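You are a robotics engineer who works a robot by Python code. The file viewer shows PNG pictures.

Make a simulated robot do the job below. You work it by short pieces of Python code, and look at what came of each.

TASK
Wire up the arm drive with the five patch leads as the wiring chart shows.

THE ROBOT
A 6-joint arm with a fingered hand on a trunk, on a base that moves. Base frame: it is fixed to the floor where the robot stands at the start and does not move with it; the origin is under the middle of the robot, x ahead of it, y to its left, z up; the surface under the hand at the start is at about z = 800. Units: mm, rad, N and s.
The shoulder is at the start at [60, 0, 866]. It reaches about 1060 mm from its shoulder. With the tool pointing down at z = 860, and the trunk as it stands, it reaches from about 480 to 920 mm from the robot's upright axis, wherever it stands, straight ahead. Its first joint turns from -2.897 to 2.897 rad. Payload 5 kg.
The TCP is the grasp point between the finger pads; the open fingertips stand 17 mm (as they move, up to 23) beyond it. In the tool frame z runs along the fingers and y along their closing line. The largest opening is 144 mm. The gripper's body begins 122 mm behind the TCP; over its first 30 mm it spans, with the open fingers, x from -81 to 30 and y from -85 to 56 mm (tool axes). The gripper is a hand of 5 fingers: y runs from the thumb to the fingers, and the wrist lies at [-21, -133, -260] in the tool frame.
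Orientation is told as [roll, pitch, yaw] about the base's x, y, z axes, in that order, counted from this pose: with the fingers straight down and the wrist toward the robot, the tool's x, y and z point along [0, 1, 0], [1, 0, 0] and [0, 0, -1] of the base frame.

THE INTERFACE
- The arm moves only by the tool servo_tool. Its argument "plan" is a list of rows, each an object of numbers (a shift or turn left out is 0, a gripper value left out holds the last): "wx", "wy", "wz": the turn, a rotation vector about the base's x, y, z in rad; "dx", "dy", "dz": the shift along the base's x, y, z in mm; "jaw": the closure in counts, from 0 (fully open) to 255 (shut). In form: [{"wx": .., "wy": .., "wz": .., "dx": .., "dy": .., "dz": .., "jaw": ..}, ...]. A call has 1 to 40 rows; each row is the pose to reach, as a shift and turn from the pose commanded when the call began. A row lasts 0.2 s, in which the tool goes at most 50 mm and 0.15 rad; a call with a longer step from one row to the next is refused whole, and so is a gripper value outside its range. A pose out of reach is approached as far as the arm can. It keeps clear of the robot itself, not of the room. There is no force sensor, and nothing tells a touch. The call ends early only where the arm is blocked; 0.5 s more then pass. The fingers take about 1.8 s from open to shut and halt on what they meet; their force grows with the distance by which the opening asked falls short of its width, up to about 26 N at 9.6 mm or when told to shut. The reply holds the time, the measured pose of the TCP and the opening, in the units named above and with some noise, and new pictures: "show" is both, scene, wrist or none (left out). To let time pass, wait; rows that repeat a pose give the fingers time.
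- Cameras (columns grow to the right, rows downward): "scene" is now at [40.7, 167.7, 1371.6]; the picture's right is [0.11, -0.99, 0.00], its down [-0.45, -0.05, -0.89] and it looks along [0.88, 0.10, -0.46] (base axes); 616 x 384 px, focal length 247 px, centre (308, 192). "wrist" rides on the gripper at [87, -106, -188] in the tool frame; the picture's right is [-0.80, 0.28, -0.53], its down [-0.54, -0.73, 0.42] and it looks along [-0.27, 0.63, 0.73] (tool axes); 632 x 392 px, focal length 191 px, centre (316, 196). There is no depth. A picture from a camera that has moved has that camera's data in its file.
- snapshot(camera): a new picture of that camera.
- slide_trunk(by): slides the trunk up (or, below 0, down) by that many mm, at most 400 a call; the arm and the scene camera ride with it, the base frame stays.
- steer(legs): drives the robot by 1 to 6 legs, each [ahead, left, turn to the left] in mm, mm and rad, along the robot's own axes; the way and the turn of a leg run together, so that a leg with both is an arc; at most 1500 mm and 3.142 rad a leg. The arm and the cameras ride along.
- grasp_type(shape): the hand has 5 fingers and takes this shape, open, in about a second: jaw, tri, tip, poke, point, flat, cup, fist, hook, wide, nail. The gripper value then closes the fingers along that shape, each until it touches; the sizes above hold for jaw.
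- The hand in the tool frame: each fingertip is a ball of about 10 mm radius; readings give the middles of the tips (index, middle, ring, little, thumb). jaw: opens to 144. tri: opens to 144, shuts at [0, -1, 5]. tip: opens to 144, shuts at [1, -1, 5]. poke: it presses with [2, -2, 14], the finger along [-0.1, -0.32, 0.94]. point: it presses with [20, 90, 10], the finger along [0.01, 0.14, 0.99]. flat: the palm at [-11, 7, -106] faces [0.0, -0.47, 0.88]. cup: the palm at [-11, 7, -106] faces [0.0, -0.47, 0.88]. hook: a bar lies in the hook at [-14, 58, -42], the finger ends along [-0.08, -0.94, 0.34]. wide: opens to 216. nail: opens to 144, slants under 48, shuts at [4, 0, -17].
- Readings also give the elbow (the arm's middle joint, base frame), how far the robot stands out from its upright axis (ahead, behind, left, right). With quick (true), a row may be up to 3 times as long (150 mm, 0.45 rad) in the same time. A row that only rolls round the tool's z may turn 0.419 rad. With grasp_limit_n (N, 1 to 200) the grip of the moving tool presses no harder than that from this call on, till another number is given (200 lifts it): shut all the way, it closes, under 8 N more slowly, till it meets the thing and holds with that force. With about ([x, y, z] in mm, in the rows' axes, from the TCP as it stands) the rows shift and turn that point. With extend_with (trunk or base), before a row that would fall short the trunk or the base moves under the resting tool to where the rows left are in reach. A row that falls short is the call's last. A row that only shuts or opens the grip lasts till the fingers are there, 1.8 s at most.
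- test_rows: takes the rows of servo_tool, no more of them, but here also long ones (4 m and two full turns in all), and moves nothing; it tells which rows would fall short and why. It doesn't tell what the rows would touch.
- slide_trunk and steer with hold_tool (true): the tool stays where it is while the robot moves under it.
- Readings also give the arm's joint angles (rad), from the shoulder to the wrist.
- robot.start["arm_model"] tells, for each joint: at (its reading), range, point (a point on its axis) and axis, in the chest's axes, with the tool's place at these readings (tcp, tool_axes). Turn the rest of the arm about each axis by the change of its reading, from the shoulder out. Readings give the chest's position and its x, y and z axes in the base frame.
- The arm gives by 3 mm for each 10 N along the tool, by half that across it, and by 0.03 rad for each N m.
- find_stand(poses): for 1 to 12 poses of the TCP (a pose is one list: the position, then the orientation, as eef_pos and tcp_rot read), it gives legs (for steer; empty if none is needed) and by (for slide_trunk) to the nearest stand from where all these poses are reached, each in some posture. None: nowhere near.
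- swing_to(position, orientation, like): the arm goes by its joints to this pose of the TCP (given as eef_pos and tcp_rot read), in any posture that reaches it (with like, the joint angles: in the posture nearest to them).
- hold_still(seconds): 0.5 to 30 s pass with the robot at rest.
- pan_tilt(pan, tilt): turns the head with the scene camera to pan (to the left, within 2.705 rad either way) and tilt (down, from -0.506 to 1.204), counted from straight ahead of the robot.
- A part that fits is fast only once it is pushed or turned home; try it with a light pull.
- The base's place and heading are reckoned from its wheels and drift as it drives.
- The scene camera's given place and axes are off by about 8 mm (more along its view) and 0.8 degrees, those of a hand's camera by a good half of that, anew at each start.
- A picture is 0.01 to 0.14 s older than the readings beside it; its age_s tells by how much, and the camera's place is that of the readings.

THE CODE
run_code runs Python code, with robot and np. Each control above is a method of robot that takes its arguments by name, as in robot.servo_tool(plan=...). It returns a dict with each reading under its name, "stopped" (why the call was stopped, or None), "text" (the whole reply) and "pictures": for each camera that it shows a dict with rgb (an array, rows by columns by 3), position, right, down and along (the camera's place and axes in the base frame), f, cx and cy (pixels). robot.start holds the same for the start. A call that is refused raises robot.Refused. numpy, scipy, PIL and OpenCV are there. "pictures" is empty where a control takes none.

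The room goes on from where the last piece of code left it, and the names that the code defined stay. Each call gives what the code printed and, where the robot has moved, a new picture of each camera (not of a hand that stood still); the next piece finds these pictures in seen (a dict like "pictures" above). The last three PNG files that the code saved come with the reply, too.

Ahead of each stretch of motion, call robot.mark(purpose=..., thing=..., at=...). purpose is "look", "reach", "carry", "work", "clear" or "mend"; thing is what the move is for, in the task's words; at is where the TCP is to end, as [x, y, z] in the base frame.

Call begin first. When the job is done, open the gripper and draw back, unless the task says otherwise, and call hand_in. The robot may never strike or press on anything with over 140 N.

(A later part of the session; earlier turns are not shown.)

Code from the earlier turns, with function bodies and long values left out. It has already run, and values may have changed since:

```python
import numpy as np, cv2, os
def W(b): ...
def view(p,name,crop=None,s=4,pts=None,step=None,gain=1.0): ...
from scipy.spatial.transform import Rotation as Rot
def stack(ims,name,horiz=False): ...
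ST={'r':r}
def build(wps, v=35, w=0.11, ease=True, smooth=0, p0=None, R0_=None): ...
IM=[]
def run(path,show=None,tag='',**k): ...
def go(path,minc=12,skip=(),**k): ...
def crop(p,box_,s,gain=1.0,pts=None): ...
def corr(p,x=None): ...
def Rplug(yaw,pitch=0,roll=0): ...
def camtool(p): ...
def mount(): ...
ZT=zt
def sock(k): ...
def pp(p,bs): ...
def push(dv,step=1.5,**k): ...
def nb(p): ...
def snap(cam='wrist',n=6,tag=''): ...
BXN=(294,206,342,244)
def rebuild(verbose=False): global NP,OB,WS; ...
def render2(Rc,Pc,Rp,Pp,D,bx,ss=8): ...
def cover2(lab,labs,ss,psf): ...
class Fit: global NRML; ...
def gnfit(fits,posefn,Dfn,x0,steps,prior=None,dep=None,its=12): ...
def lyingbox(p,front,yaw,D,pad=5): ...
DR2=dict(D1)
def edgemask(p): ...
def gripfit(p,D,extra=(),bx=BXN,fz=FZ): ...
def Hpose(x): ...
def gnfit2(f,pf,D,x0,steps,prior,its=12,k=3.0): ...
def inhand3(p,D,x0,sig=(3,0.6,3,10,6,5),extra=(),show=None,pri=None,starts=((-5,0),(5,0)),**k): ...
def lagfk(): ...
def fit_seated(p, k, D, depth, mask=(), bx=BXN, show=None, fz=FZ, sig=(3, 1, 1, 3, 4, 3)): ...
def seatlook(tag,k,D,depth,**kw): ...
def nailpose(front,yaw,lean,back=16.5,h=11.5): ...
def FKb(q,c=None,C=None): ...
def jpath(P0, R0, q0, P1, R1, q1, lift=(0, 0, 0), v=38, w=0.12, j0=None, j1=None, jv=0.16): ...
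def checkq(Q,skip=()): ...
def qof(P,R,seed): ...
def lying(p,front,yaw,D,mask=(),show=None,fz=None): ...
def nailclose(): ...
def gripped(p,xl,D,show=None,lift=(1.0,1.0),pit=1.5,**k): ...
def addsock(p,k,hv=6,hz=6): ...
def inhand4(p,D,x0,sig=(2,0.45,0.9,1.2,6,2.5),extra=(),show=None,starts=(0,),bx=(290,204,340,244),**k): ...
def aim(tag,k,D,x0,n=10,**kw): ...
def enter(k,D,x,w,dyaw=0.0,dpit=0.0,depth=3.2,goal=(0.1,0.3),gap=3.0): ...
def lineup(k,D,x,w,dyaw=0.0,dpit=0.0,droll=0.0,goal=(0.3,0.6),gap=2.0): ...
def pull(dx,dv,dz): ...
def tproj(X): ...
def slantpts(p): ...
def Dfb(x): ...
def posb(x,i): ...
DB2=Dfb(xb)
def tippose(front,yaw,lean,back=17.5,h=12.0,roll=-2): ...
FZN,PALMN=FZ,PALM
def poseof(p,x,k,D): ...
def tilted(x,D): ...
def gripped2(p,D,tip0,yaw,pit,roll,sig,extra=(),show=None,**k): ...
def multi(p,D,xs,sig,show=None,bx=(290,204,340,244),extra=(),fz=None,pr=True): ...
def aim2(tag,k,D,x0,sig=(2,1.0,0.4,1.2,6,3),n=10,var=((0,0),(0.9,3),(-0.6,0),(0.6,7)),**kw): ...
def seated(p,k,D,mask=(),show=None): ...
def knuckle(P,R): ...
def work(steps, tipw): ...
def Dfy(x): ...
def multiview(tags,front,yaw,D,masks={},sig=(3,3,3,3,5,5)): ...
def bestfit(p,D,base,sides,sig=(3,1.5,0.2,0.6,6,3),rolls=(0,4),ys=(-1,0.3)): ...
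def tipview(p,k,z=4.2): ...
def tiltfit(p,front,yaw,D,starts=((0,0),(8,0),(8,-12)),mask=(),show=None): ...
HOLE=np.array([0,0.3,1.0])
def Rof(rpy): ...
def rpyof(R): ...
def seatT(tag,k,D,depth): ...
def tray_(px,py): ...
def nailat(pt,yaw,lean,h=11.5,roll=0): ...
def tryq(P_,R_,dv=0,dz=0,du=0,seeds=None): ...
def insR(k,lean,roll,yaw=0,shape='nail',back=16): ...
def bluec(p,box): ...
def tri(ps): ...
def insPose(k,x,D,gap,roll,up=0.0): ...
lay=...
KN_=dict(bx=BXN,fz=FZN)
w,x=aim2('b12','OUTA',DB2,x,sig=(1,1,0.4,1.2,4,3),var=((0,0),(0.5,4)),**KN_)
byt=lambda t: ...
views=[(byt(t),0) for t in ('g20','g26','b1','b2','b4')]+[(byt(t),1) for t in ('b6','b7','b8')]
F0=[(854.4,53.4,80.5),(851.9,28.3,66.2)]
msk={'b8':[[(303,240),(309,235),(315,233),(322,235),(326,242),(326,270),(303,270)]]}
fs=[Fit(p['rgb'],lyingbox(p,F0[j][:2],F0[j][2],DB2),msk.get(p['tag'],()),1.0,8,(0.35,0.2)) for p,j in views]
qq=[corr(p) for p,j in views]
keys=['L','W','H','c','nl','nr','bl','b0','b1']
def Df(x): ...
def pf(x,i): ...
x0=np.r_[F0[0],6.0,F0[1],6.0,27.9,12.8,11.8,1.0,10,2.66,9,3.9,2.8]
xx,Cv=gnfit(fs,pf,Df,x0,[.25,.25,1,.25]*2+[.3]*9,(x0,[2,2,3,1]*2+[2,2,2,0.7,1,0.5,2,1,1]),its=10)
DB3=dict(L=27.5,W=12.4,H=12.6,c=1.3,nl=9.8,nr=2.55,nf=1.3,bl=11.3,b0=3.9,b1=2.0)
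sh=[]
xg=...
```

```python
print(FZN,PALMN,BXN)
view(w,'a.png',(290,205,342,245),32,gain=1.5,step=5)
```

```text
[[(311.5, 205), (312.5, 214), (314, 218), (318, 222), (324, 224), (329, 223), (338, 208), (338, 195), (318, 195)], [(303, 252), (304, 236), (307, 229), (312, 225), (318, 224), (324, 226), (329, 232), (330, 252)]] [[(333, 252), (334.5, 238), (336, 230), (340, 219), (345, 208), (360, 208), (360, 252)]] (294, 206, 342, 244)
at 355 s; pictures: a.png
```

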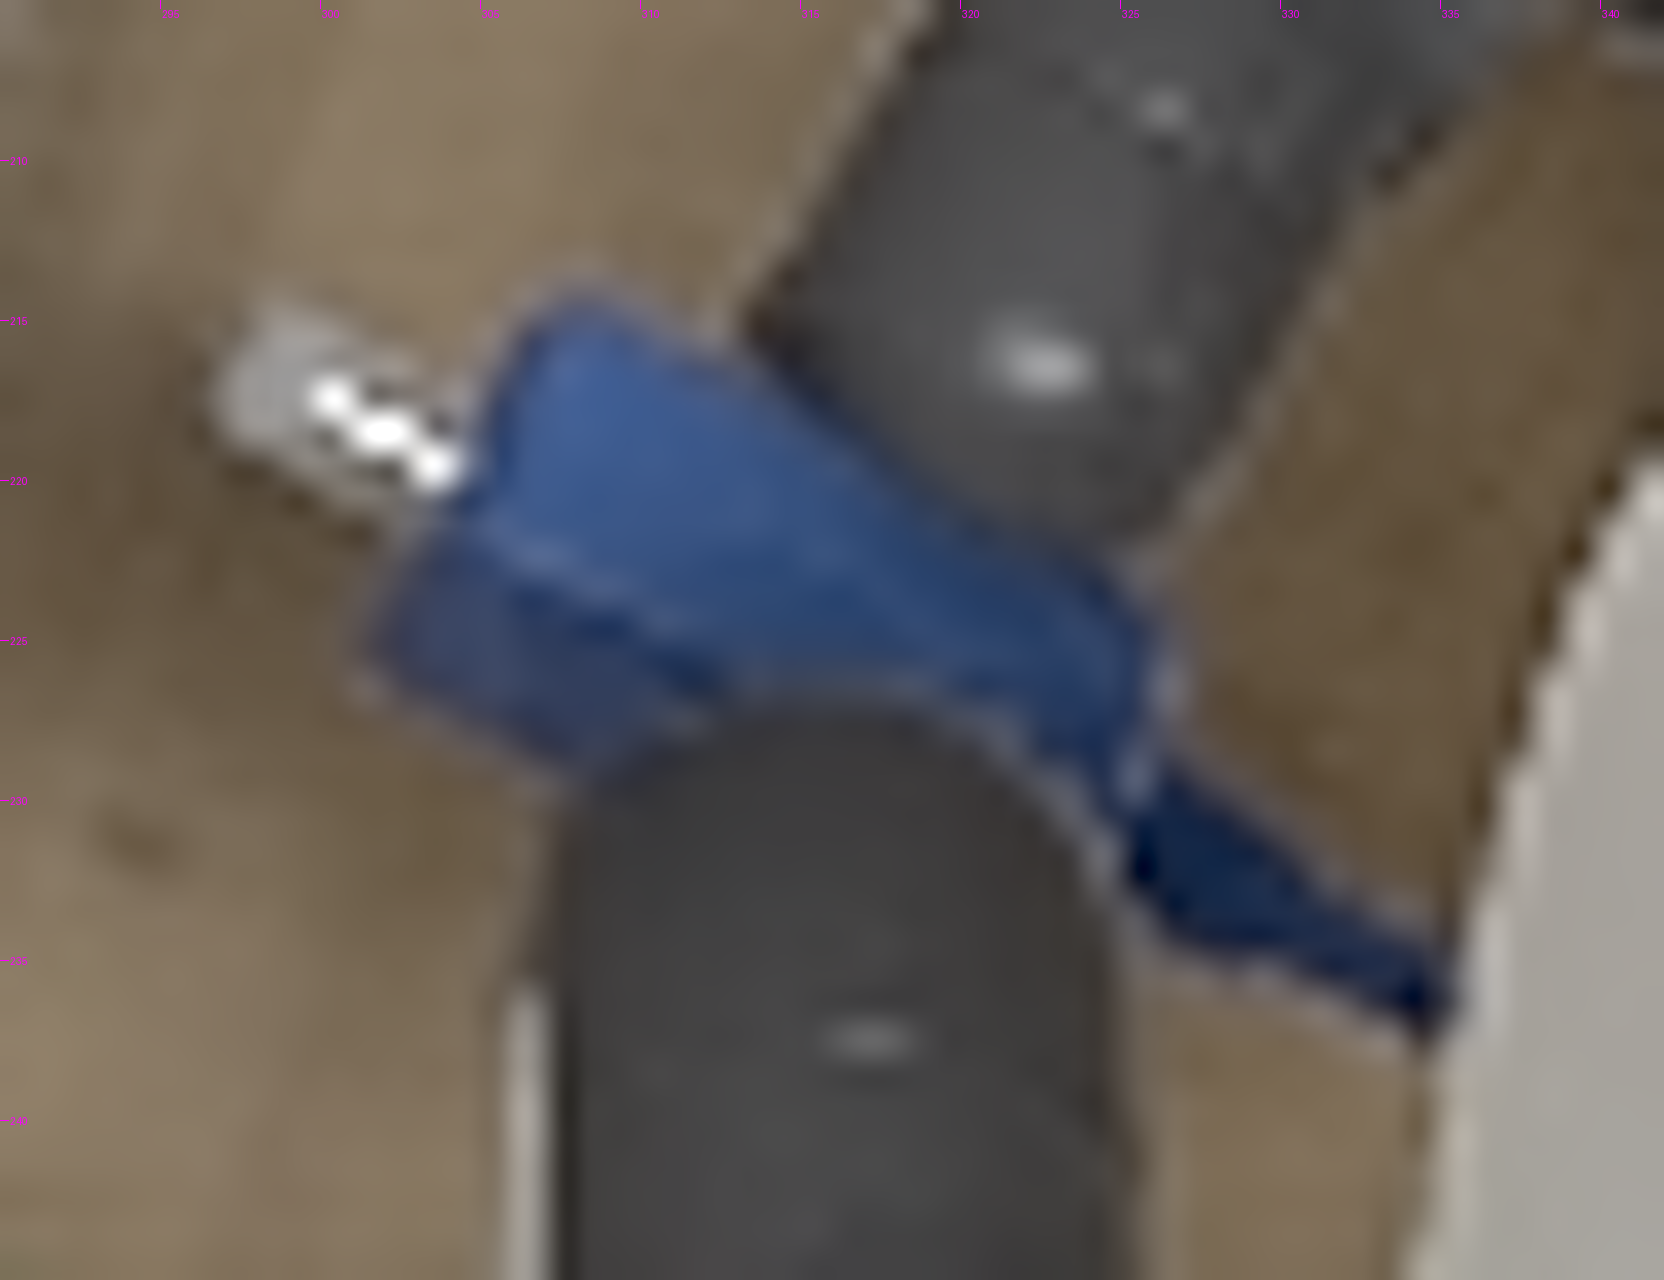

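```python
def multi2(p,D,xs,sig,mask,show=None,bx=(292,206,340,244)):
    f=Fit(p['rgb'],bx,list(mask)+edgemask(p),1.0,12,(0.35,0.2));Rc,Pc=mount();pf=lambda x:(Rc,Pc,*Hpose(x)[::-1]);out=[]
    for x0 in xs:
        x0=np.array(x0,float);x,Cv,c=gnfit2(f,pf,D,x0,[.25,.25,.25,1,1,2],(x0,sig),its=12);out.append((f.rob,x));P_,R_=Hpose(x);print(x,'rob %.3f'%f.rob,'tip',P_+R_[:,0]*D['nl'])
    out.sort(key=lambda a:a[0])
    if show is not None: f.setup(pf(out[0][1]),D);show.append(f.show(pf(out[0][1]),D,11))
    return out
M12=[[(312.3,215.5),(315,218.3),(320,222.2),(324.5,223),(328,222),(338,205),(318,195)],[(304.5,250),(306,232),(308,228.8),(312,226.2),(316,225.5),(321,226.8),(325,232),(326.3,238),(327,250)],[(333,252),(334.3,236),(336,228),(340,218),(360,208),(360,252)]]
M11=[[(313.5,217.3),(316,219.5),(321,222.4),(326,223),(329,221),(338,205),(318,195)],[(306,250),(307.3,232),(309.5,228.8),(313,226.2),(317.5,225.3),(323,226.8),(327,232),(328,238),(329,250)],M12[2]]
sh=[]
multi2(byt('b10'),DB3,[xg,xg+[0,0,0,4,-2,6]],(1.5,1,0.5,5,5,8),M11,sh);multi2(byt('b11'),DB3,[xg,xg+[0,0,0,4,-2,6]],(1.5,1,0.5,5,5,8),M11,sh)
o=multi2(w,DB3,[xg+[2,-0.5,0,0,7,0],xg+[2,-0.5,0,6,4,8],xg+[2,-0.5,0,-3,8,8]],(1.5,1,0.5,5,5,8),M12,sh);stack(sh,'a.png')
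```

```text
[  7.66  -0.18 -12.24 -16.19  -2.59  -0.43] rob 1.379 tip [29.54 -1.21 -5.89]
[  7.69  -0.27 -12.35 -14.62  -3.71   1.72] rob 1.375 tip [29.71 -1.75 -6.6 ]
[  7.85  -0.83 -12.1  -13.01  -5.6    5.2 ] rob 1.049 tip [29.96 -3.06 -6.99]
[  7.76  -0.71 -12.27 -10.07  -6.8   12.53] rob 1.125 tip [30.05 -3.41 -8.32]
[  9.88  -0.8  -12.3  -13.01   2.99   1.92] rob 1.238 tip [32.07  0.39 -7.17]
[ 10.08  -1.   -12.28  -7.87   0.56   4.26] rob 1.219 tip [32.66 -0.78 -9.16]
[  9.96  -0.85 -12.25 -16.53   5.04   4.04] rob 1.211 tip [31.73  1.15 -5.78]
at 355 s; pictures: a.png
```

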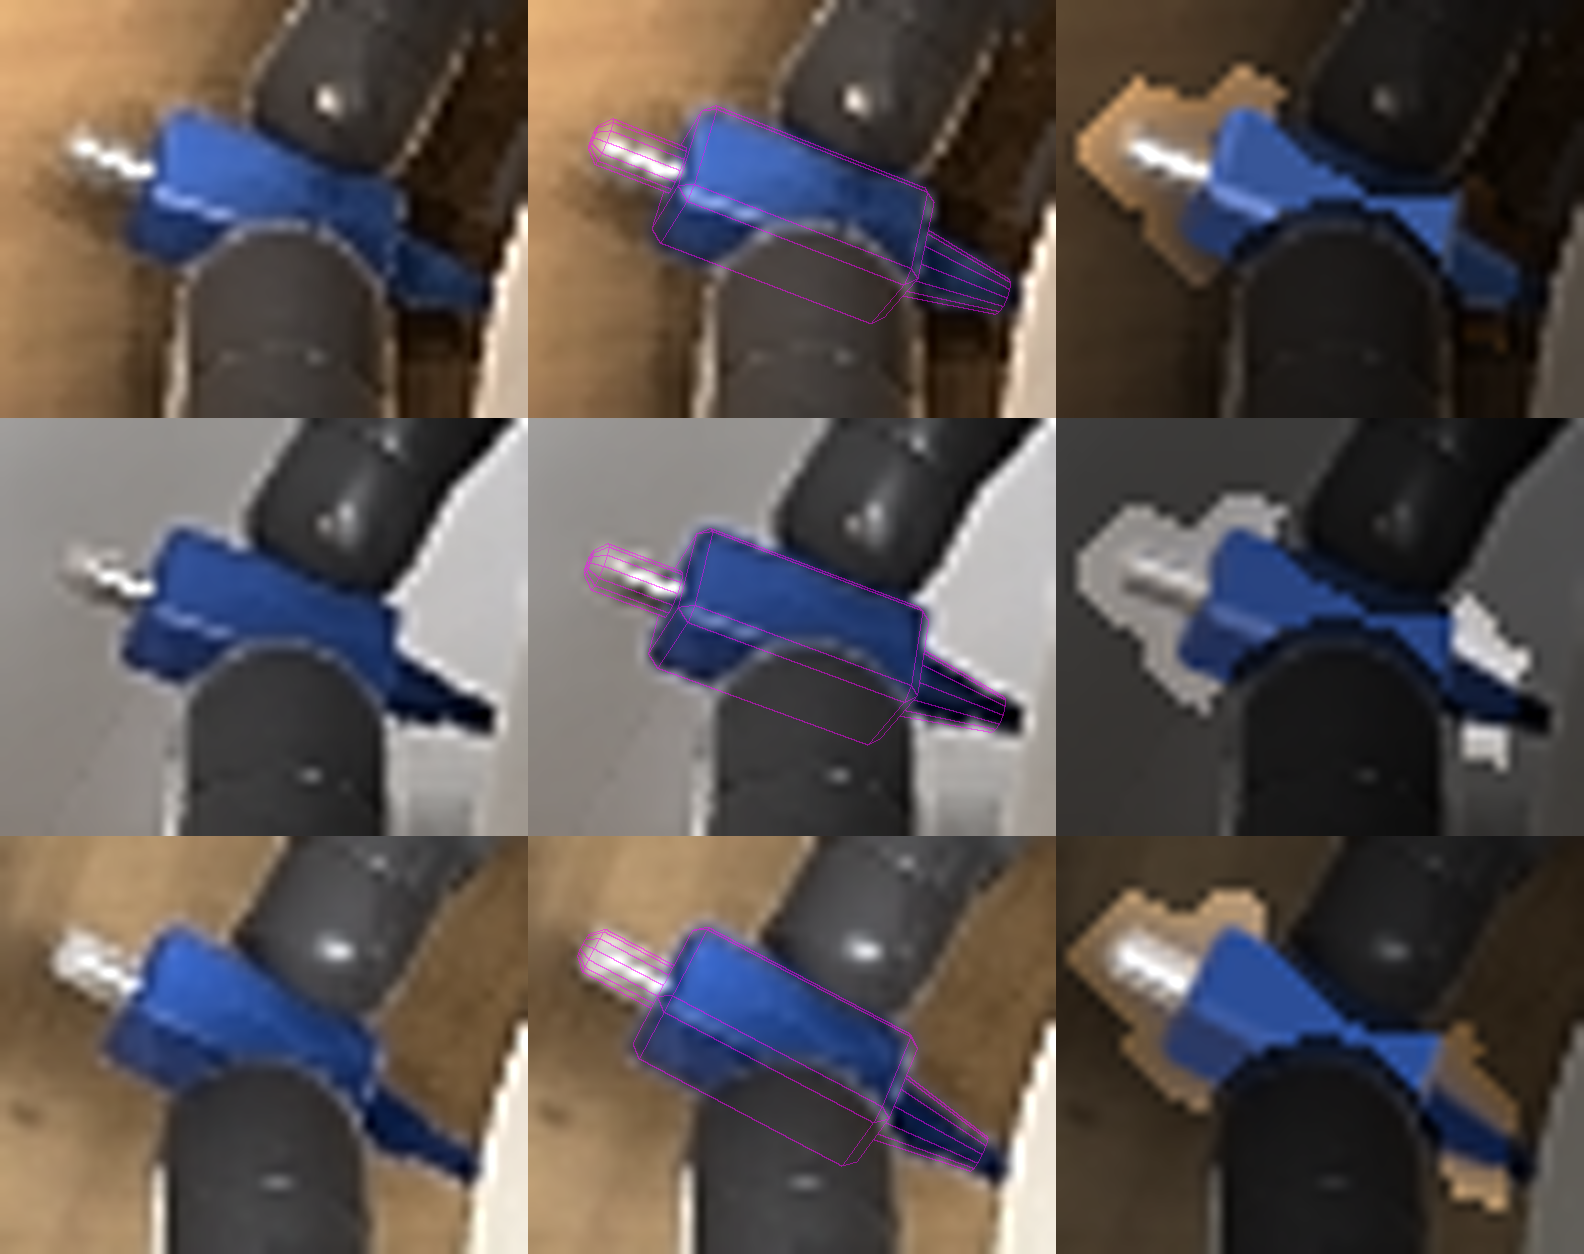

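```python
x=np.array([9.9,-0.8,-12.3,-14.0,3.5,3.0])
tp,tR=camtool(w);lag=tp-ST['p']
Pt,Rt=insPose('OUTA',x,DB3,3.0,22);Pt=Pt+[0,0.2,-0.3]-lag
print(Pt-ST['p'],Rot.from_matrix(Rt@np.diag([1,-1,-1.])).as_euler('ZXY',degrees=True),knuckle(Pt+lag,Rt)-sock('INB'))
robot.mark(purpose='work',thing='blue lead plug into DUAL DRIVER OUT A',at=W(Pt+[13,0,0]).tolist())
run(build([(Pt-[4,0,0],Rt,255,5),(Pt,Rt,255,2)],w=0.05,ease=False))
def aimB(tag,k,x0,mask,sig=(1,0.8,0.3,1.0,4,3),var=((0,0),)):
    w=snap('wrist',10,tag=tag);rebuild();tp,tR=camtool(w);sh=[]
    print('rot',Rot.from_matrix(tR@ST['R'].T).as_rotvec(degrees=True),'w',ST['r']['width'],ST['r']['fingertips'][0],ST['r']['fingertips'][4])
    x=multi2(w,DB3,[np.array(x0)+[0,a,0,0,0,b] for a,b in var],sig,mask,sh)[0][1];print(poseof(w,x,k,DB3));P_,R_=Hpose(x)
    stack(sh+[crop(w,(262,195,368,265),15,1.4,pts=pp(w,[sock(k)+HOLE,tp+tR@(P_+R_[:,0]*DB3['nl'])]))],'a.png');return w,x
w,x=aimB('b13','OUTA',x,M12)
```

```text
[13.02 -0.75 -0.8 ] [  3.4   21.95 -15.4 ] [-36.99  -7.52  29.2 ]
t 356.1 pos [ 684.84 -297.42  828.6 ] err [-3.12 -0.55 -1.17] rot err(deg) [-0.02  0.2  -0.21] w 5.8 q [-0.096, 0.499, 0.0, 2.224, -1.052, 0.407, 2.539]
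rot [-0.06  0.06 -0.23] w 5.8 [5.1, 11.2, -14.8] [3.9, -15.9, -17.4]
[  9.64  -1.07 -12.21 -13.54   3.91   5.28] rob 1.276 tip [31.75  0.48 -6.89]
tip-sock [-3.94  1.02  1.03] yaw -1.1 up 0.2 roll 27.2 TCP-sock [-33.02   5.48 -12.74] lag [-2.91  0.44 -0.9 ]
at 356 s; pictures: scene, wrist, a.png
```

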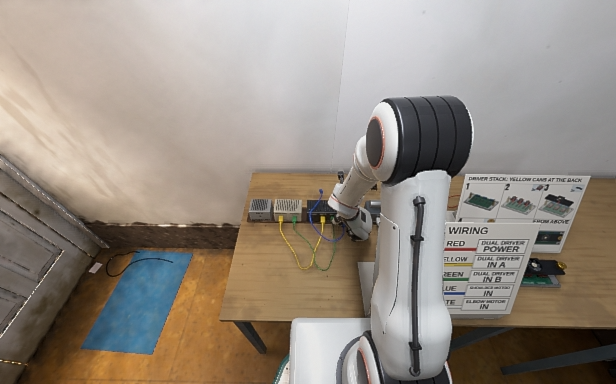

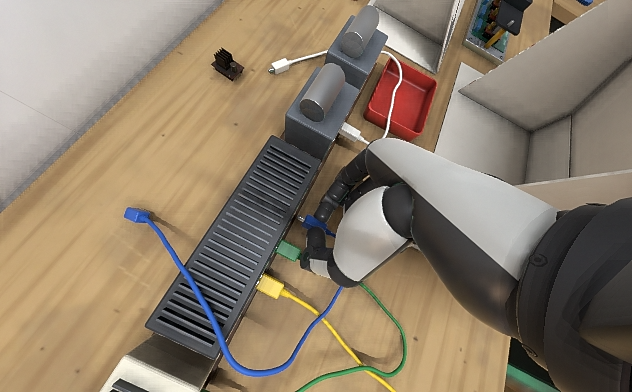

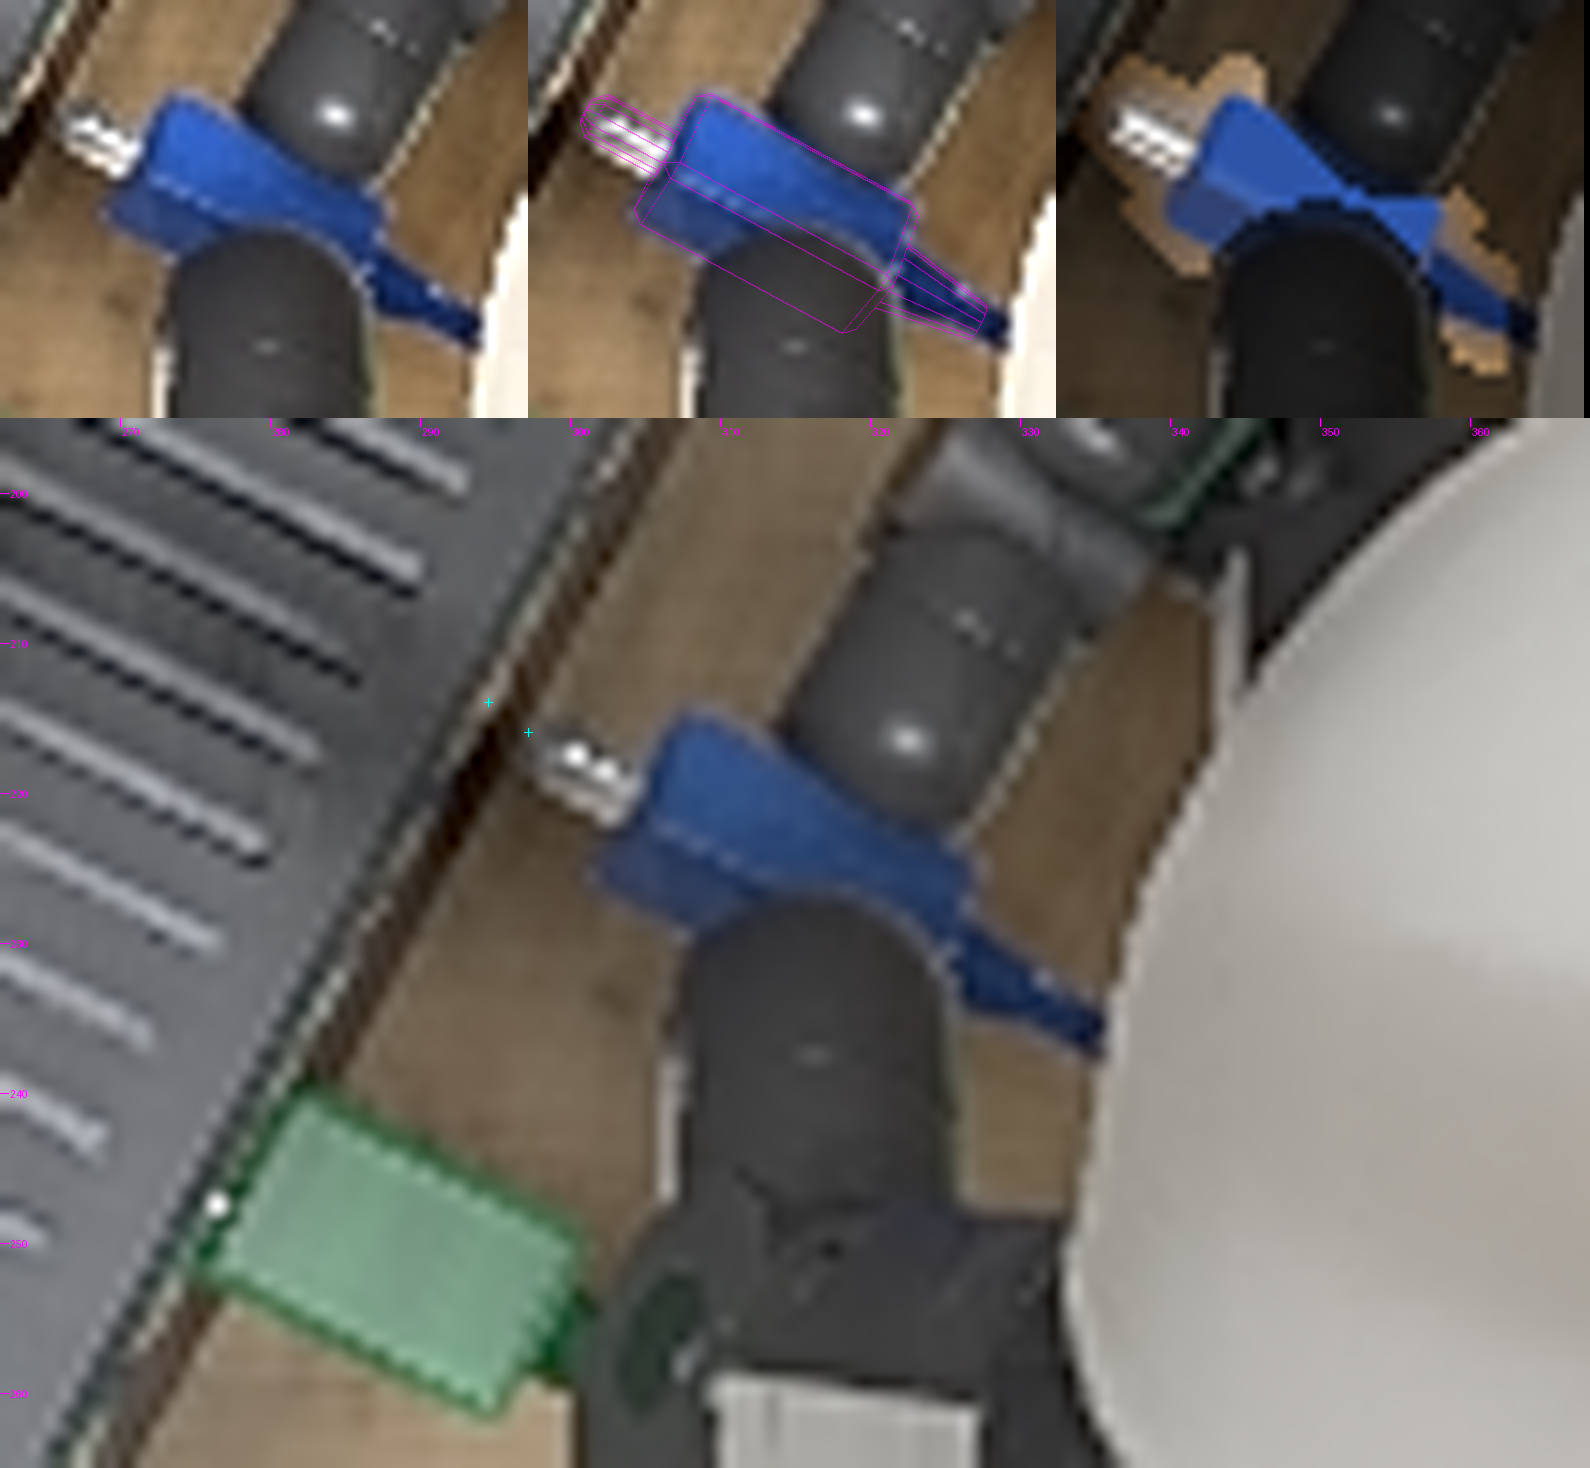

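```python
xs=seated(w,'INB',DR2,mask=[[(300,245),(320,245),(320,275),(300,275)]]);xs=seated(w,'INA',DR2)
work([(1.2,-0.6,0,0,0,0),(2.6,-0.6,0,0,0,0),(3.9,-0.6,0,0,0,0),(5.1,-0.6,0,0,0,0),(6.3,-0.6,0,0,0,0),(7.5,-0.6,0,0,0,0)],sock('OUTA')+HOLE)
w,x=aimB('b14','OUTA',x,M12)
```

```text
b13 INB front-sock [ 0.12  0.31 -0.26] down,yaw,roll [-3.42 -0.33 -4.12] rob 1.10
b13 INA front-sock [-0.74  0.36  0.04] down,yaw,roll [0.09 0.08 2.93] rob 1.55
t 357.7 pos [ 692.48 -297.7   828.5 ] err [-2.98 -0.22 -1.27] rot err(deg) [-0.02  0.15 -0.23] w 5.9 q [-0.094, 0.51, 0.0, 2.203, -1.031, 0.414, 2.512]
rot [-0.05  0.04 -0.32] w 5.9 [5.2, 12.9, -15.5] [3.6, -15.1, -18.1]
[  9.25  -0.82 -12.18 -13.68   4.19   4.75] rob 1.183 tip [31.34  0.85 -6.8 ]
tip-sock [2.48 0.37 0.99] yaw -1.5 up -0.0 roll 26.7 TCP-sock [-26.25   5.17 -12.47] lag [-3.6   0.72 -0.56]
at 358 s; pictures: scene, wrist, a.png
```

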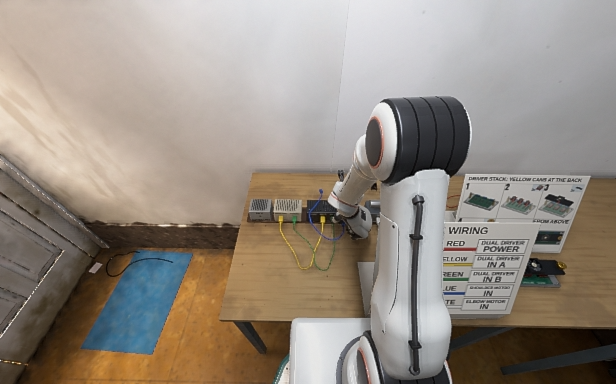

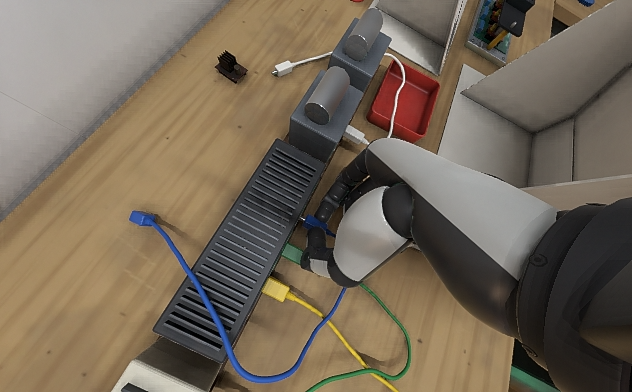

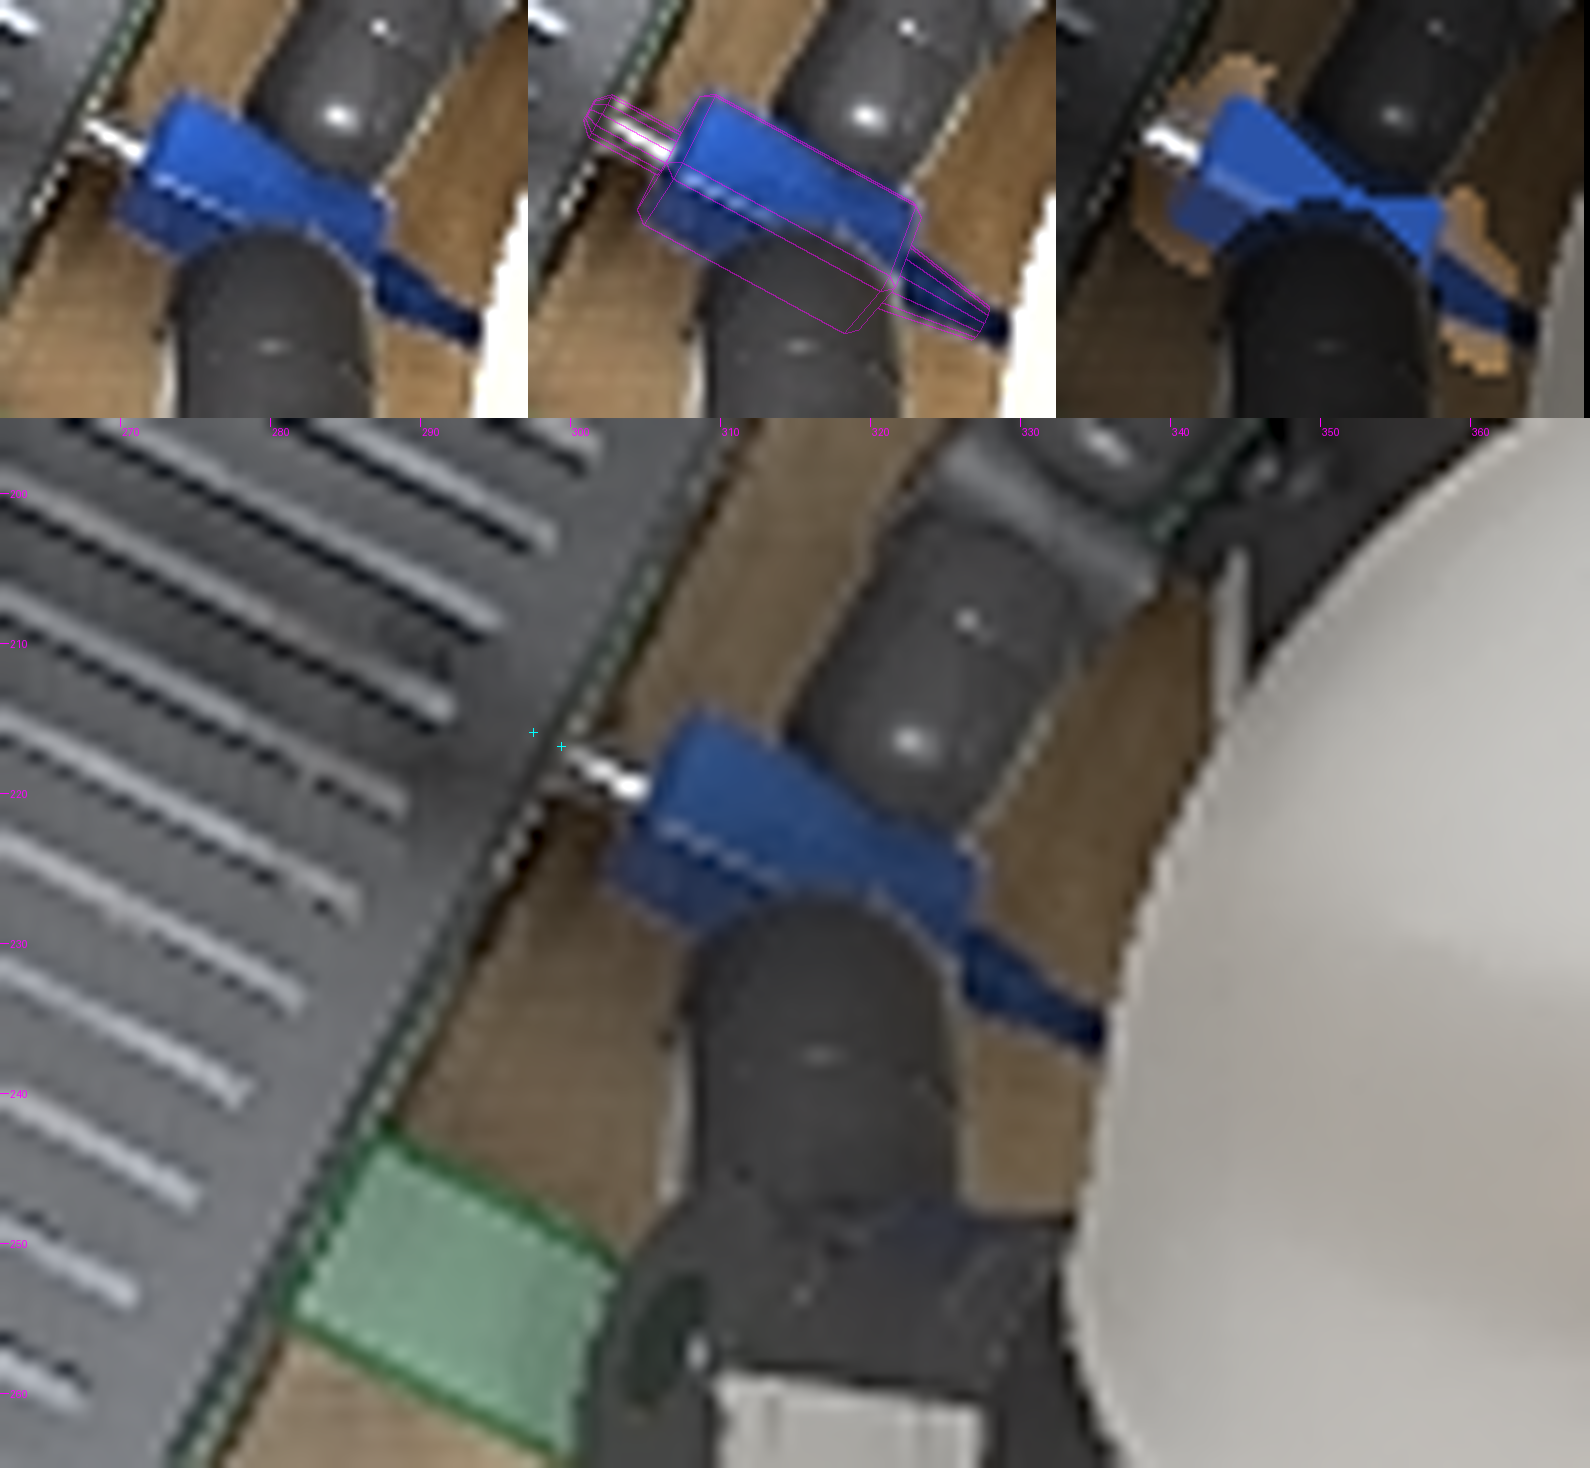

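```python
push([4.4,0,0],step=1.1)
w,x=aimB('b15','OUTA',x,M12,sig=(1,0.8,0.3,2.0,4,3))
```

```text
t 358.8 pos [ 694.32 -298.26  829.7 ] err [-5.54 -0.79 -0.07] rot err(deg) [-0.07  0.15 -0.23] w 5.8 q [-0.093, 0.515, 0.0, 2.194, -1.023, 0.417, 2.499]
rot [-0.08  0.13 -0.38] w 5.8 [5.2, 12.9, -15.5] [3.6, -15.1, -18.1]
[  9.12  -0.52 -12.15 -12.39   3.46   5.19] rob 1.121 tip [31.35  0.86 -7.27]
tip-sock [ 4.43 -0.23  1.01] yaw -1.3 up 1.4 roll 27.2 TCP-sock [-24.21   4.78 -12.84] lag [-5.95  0.31 -0.96]
at 359 s; pictures: scene, wrist, a.png
```

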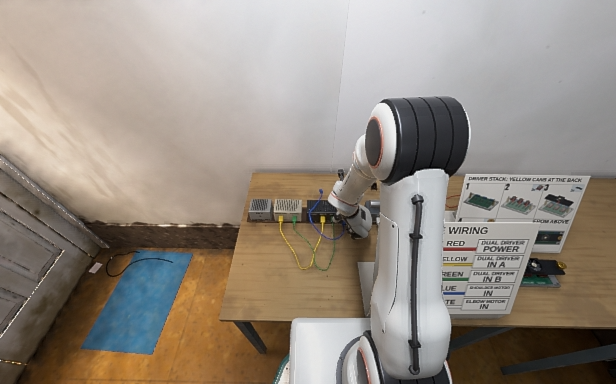

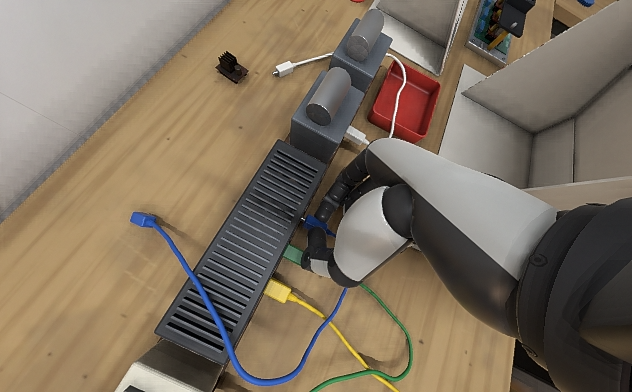

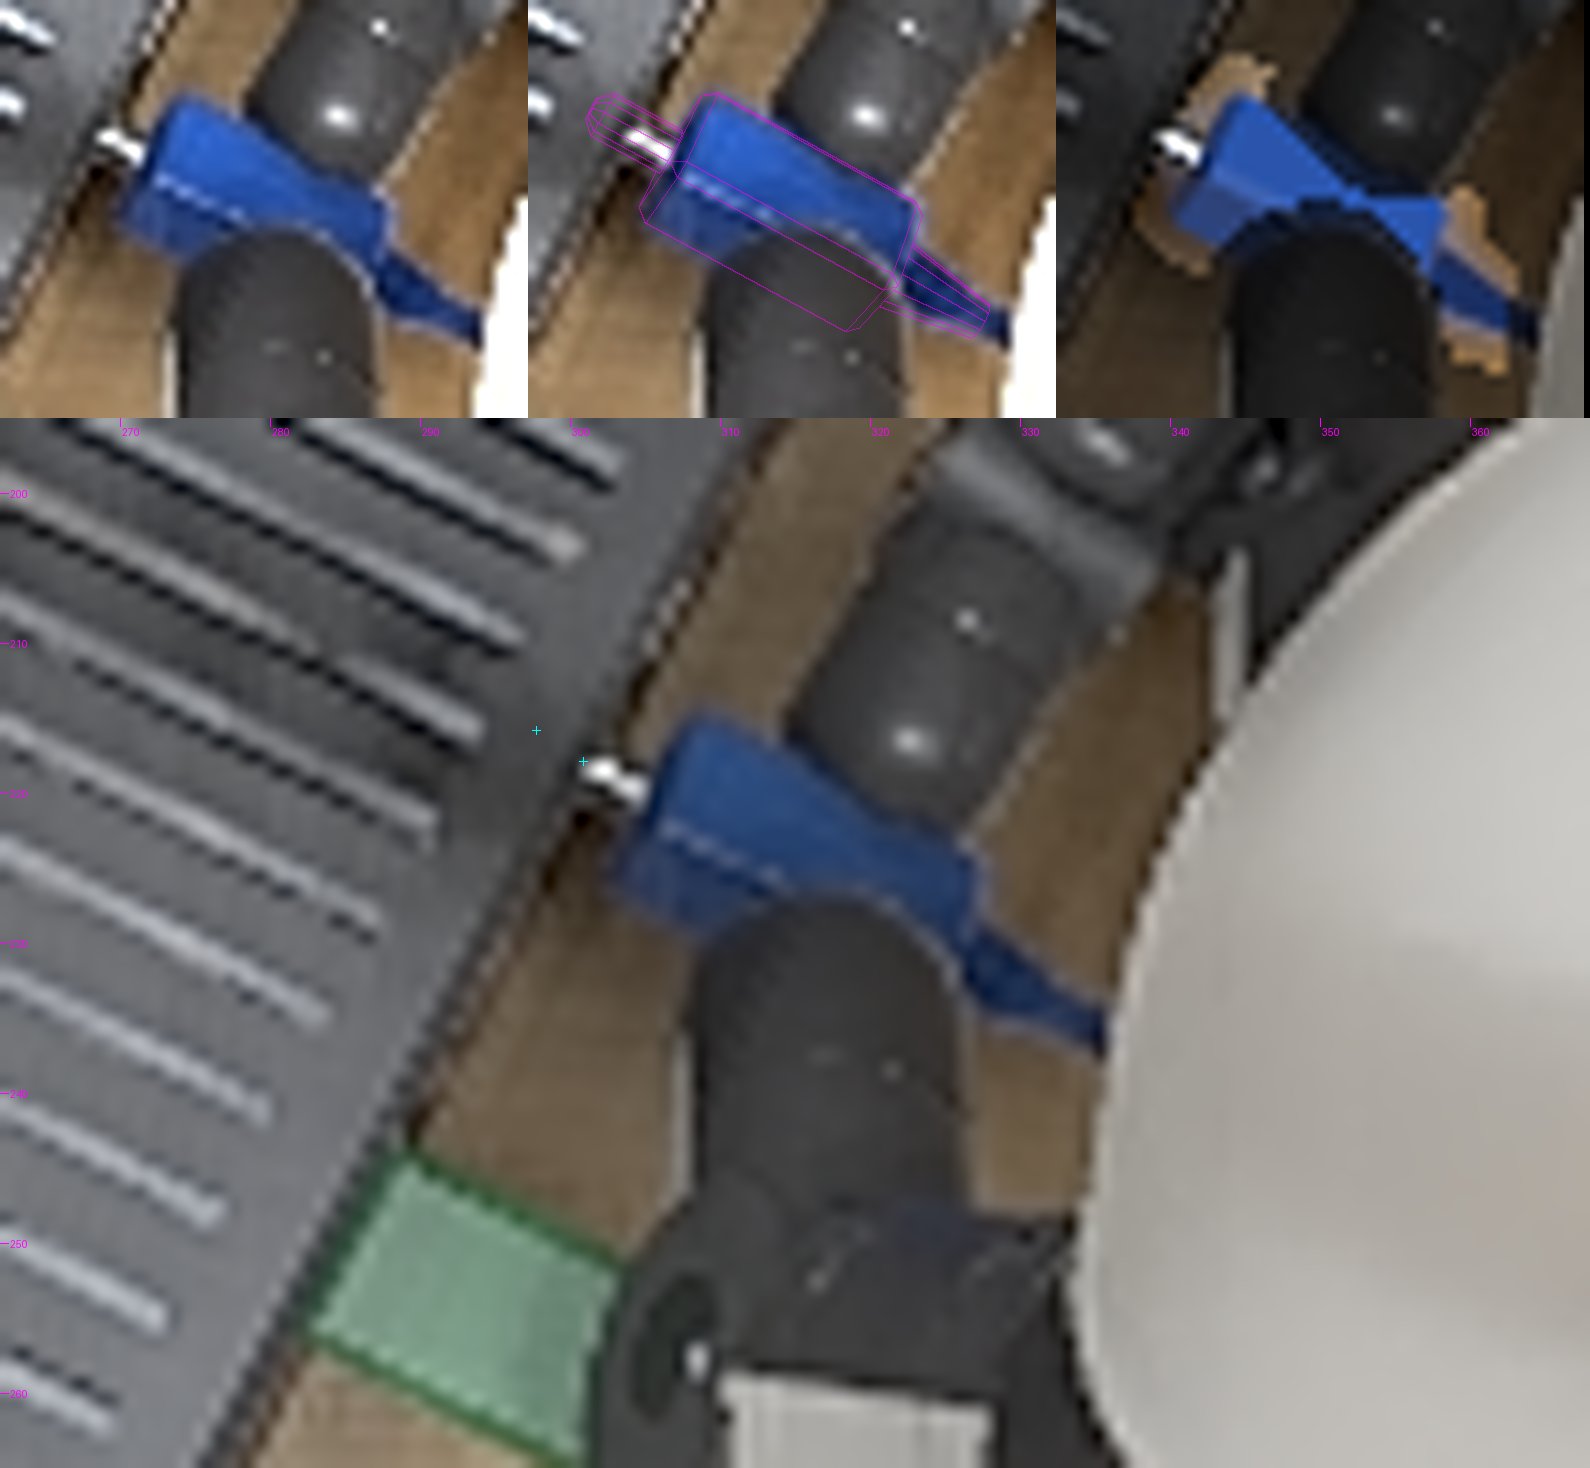

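```python
p0=ST['p'].copy()
run([(p0+d,ST['R'],255) for d in np.array([[1.3,0.2,0],[2.6,0.4,0],[3.9,0.6,0],[5.2,0.7,0]])])
w,x=aimB('b16','OUTA',x,M12,sig=(1.5,0.8,0.3,2.0,4,3))
```

```text
t 360.0 pos [ 698.56 -297.84  829.7 ] err [-6.5  -1.06 -0.07] rot err(deg) [-0.07  0.1  -0.36] w 5.9 q [-0.091, 0.52, 0.0, 2.178, -1.004, 0.424, 2.477]
rot [-0.09  0.12 -0.46] w 5.9 [4.7, 13.4, -15.2] [2.3, -16.0, -17.5]
[  7.99  -0.62 -12.14 -12.64   0.95   3.15] rob 0.716 tip [30.23 -0.24 -7.15]
tip-sock [8.22 0.4  2.  ] yaw 1.0 up 2.1 roll 25.1 TCP-sock [-19.3    4.32 -11.88] lag [-6.24 -0.84 -0.  ]
at 360 s; pictures: scene, wrist, a.png
```

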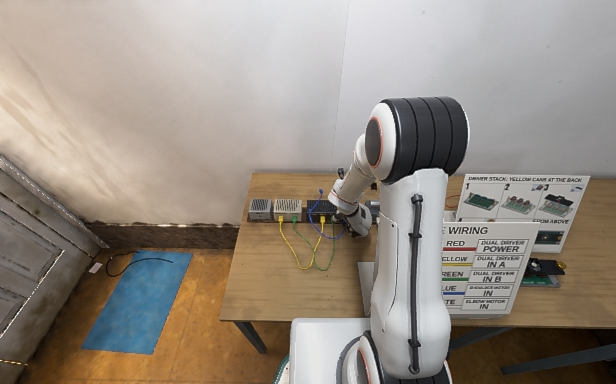

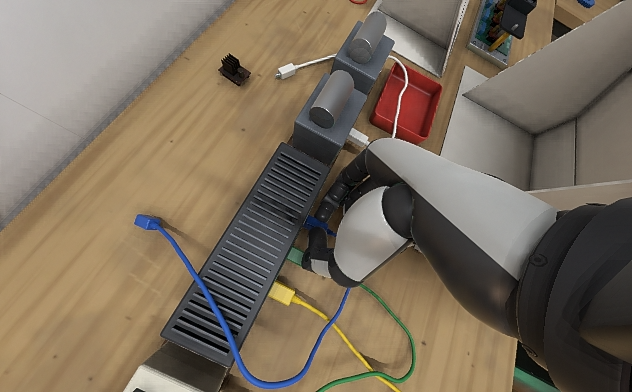

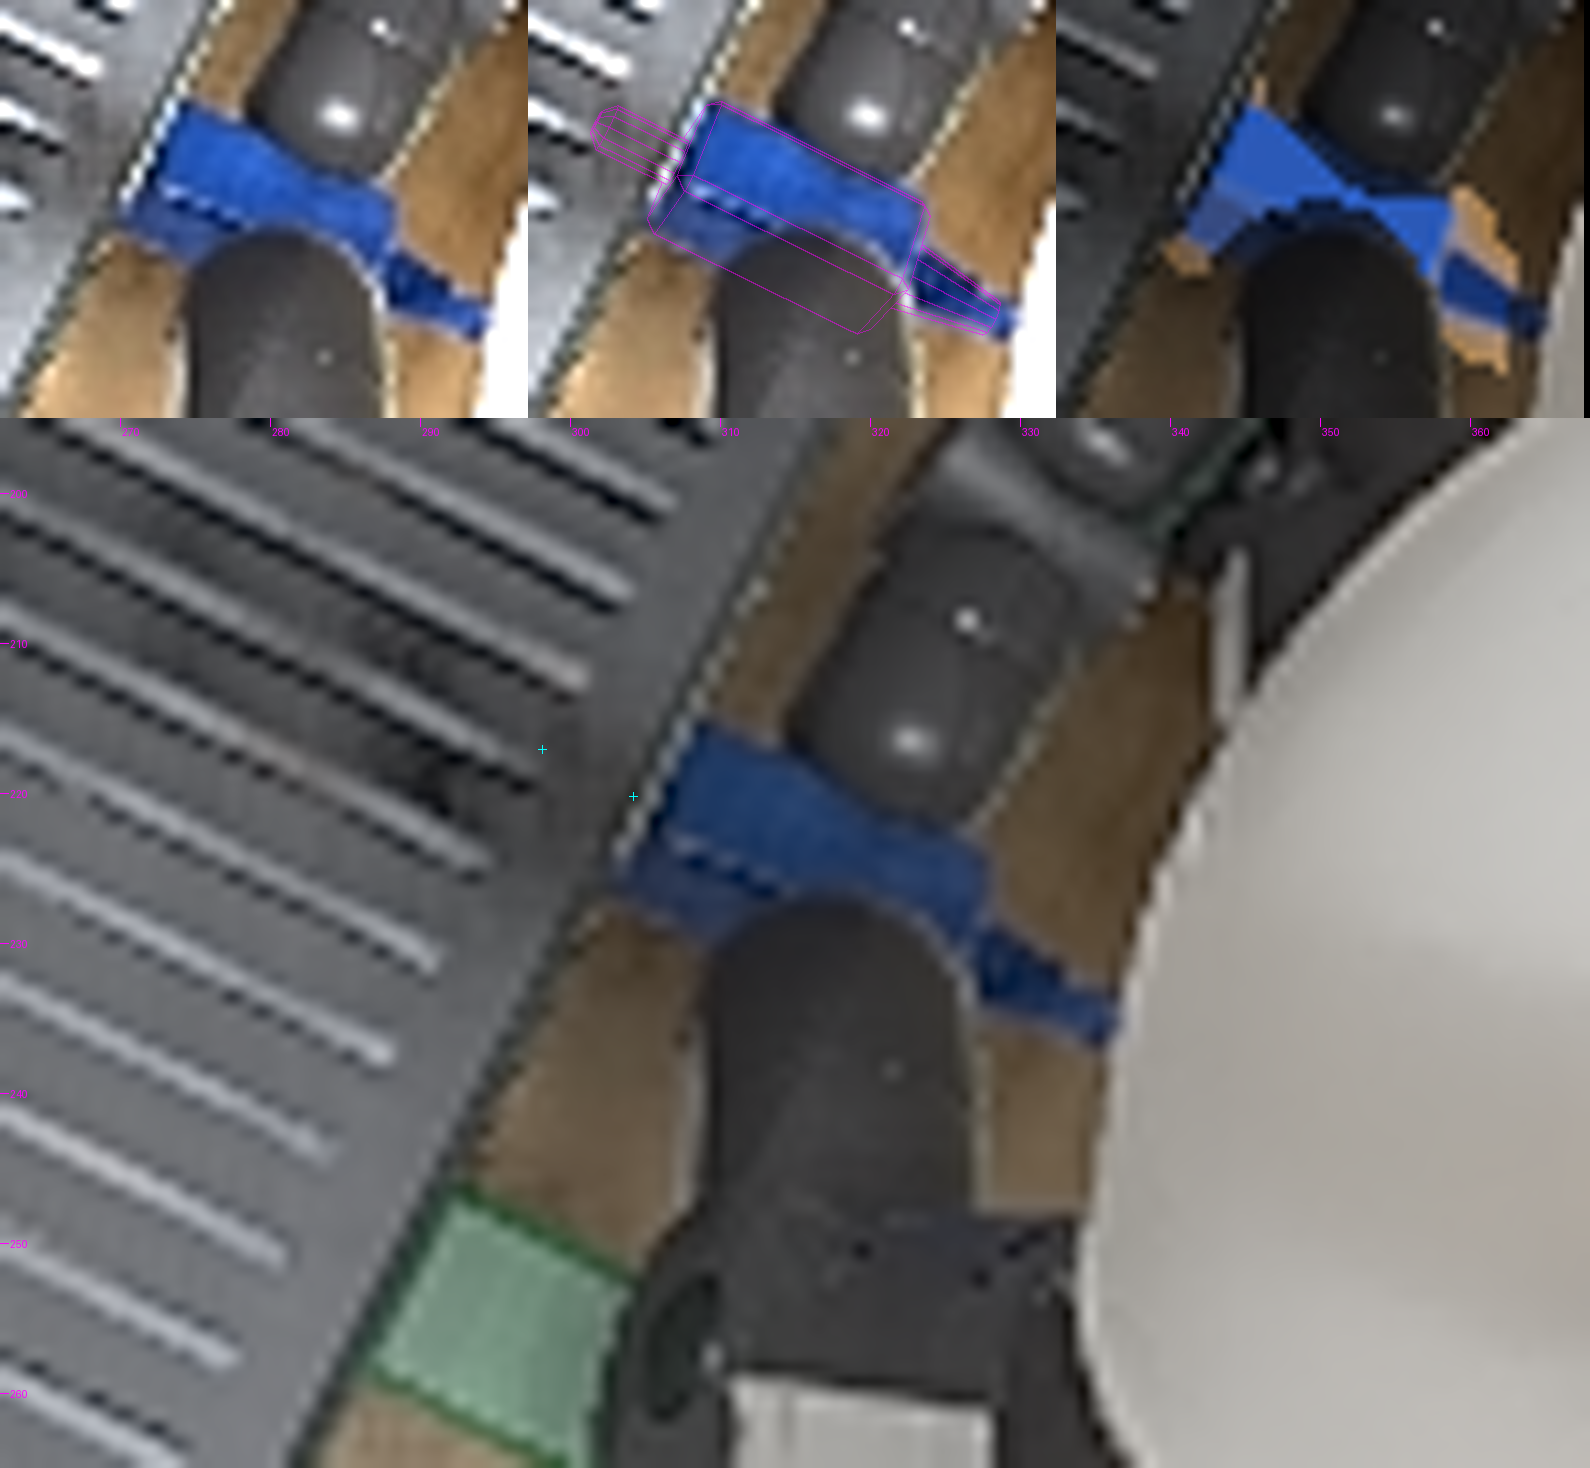

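```python
p0=ST['p'].copy()
run([(p0+d,ST['R'],255) for d in np.array([[1.4,0,0],[2.8,0,0],[4.1,0,0]])])
w,x=aimB('b17','OUTA',x,M12,sig=(1.5,0.8,0.3,2.0,4,3))
```

```text
t 360.7 pos [ 700.47 -297.76  829.  ] err [-8.69 -0.99 -0.77] rot err(deg) [-0.13  0.2  -0.38] w 5.9 q [-0.091, 0.524, 0.0, 2.173, -1.0, 0.428, 2.47]
rot [-0.1   0.15 -0.47] w 5.9 [5.1, 13.2, -16.1] [2.3, -16.0, -17.5]
[  8.43  -0.64 -12.14 -12.86   0.89   2.06] rob 0.859 tip [30.65 -0.28 -7.07]
tip-sock [9.98 0.45 1.68] yaw 1.1 up 1.9 roll 24.0 TCP-sock [-17.96   4.34 -12.23] lag [-9.01 -0.82 -0.37]
at 361 s; pictures: scene, wrist, a.png
```

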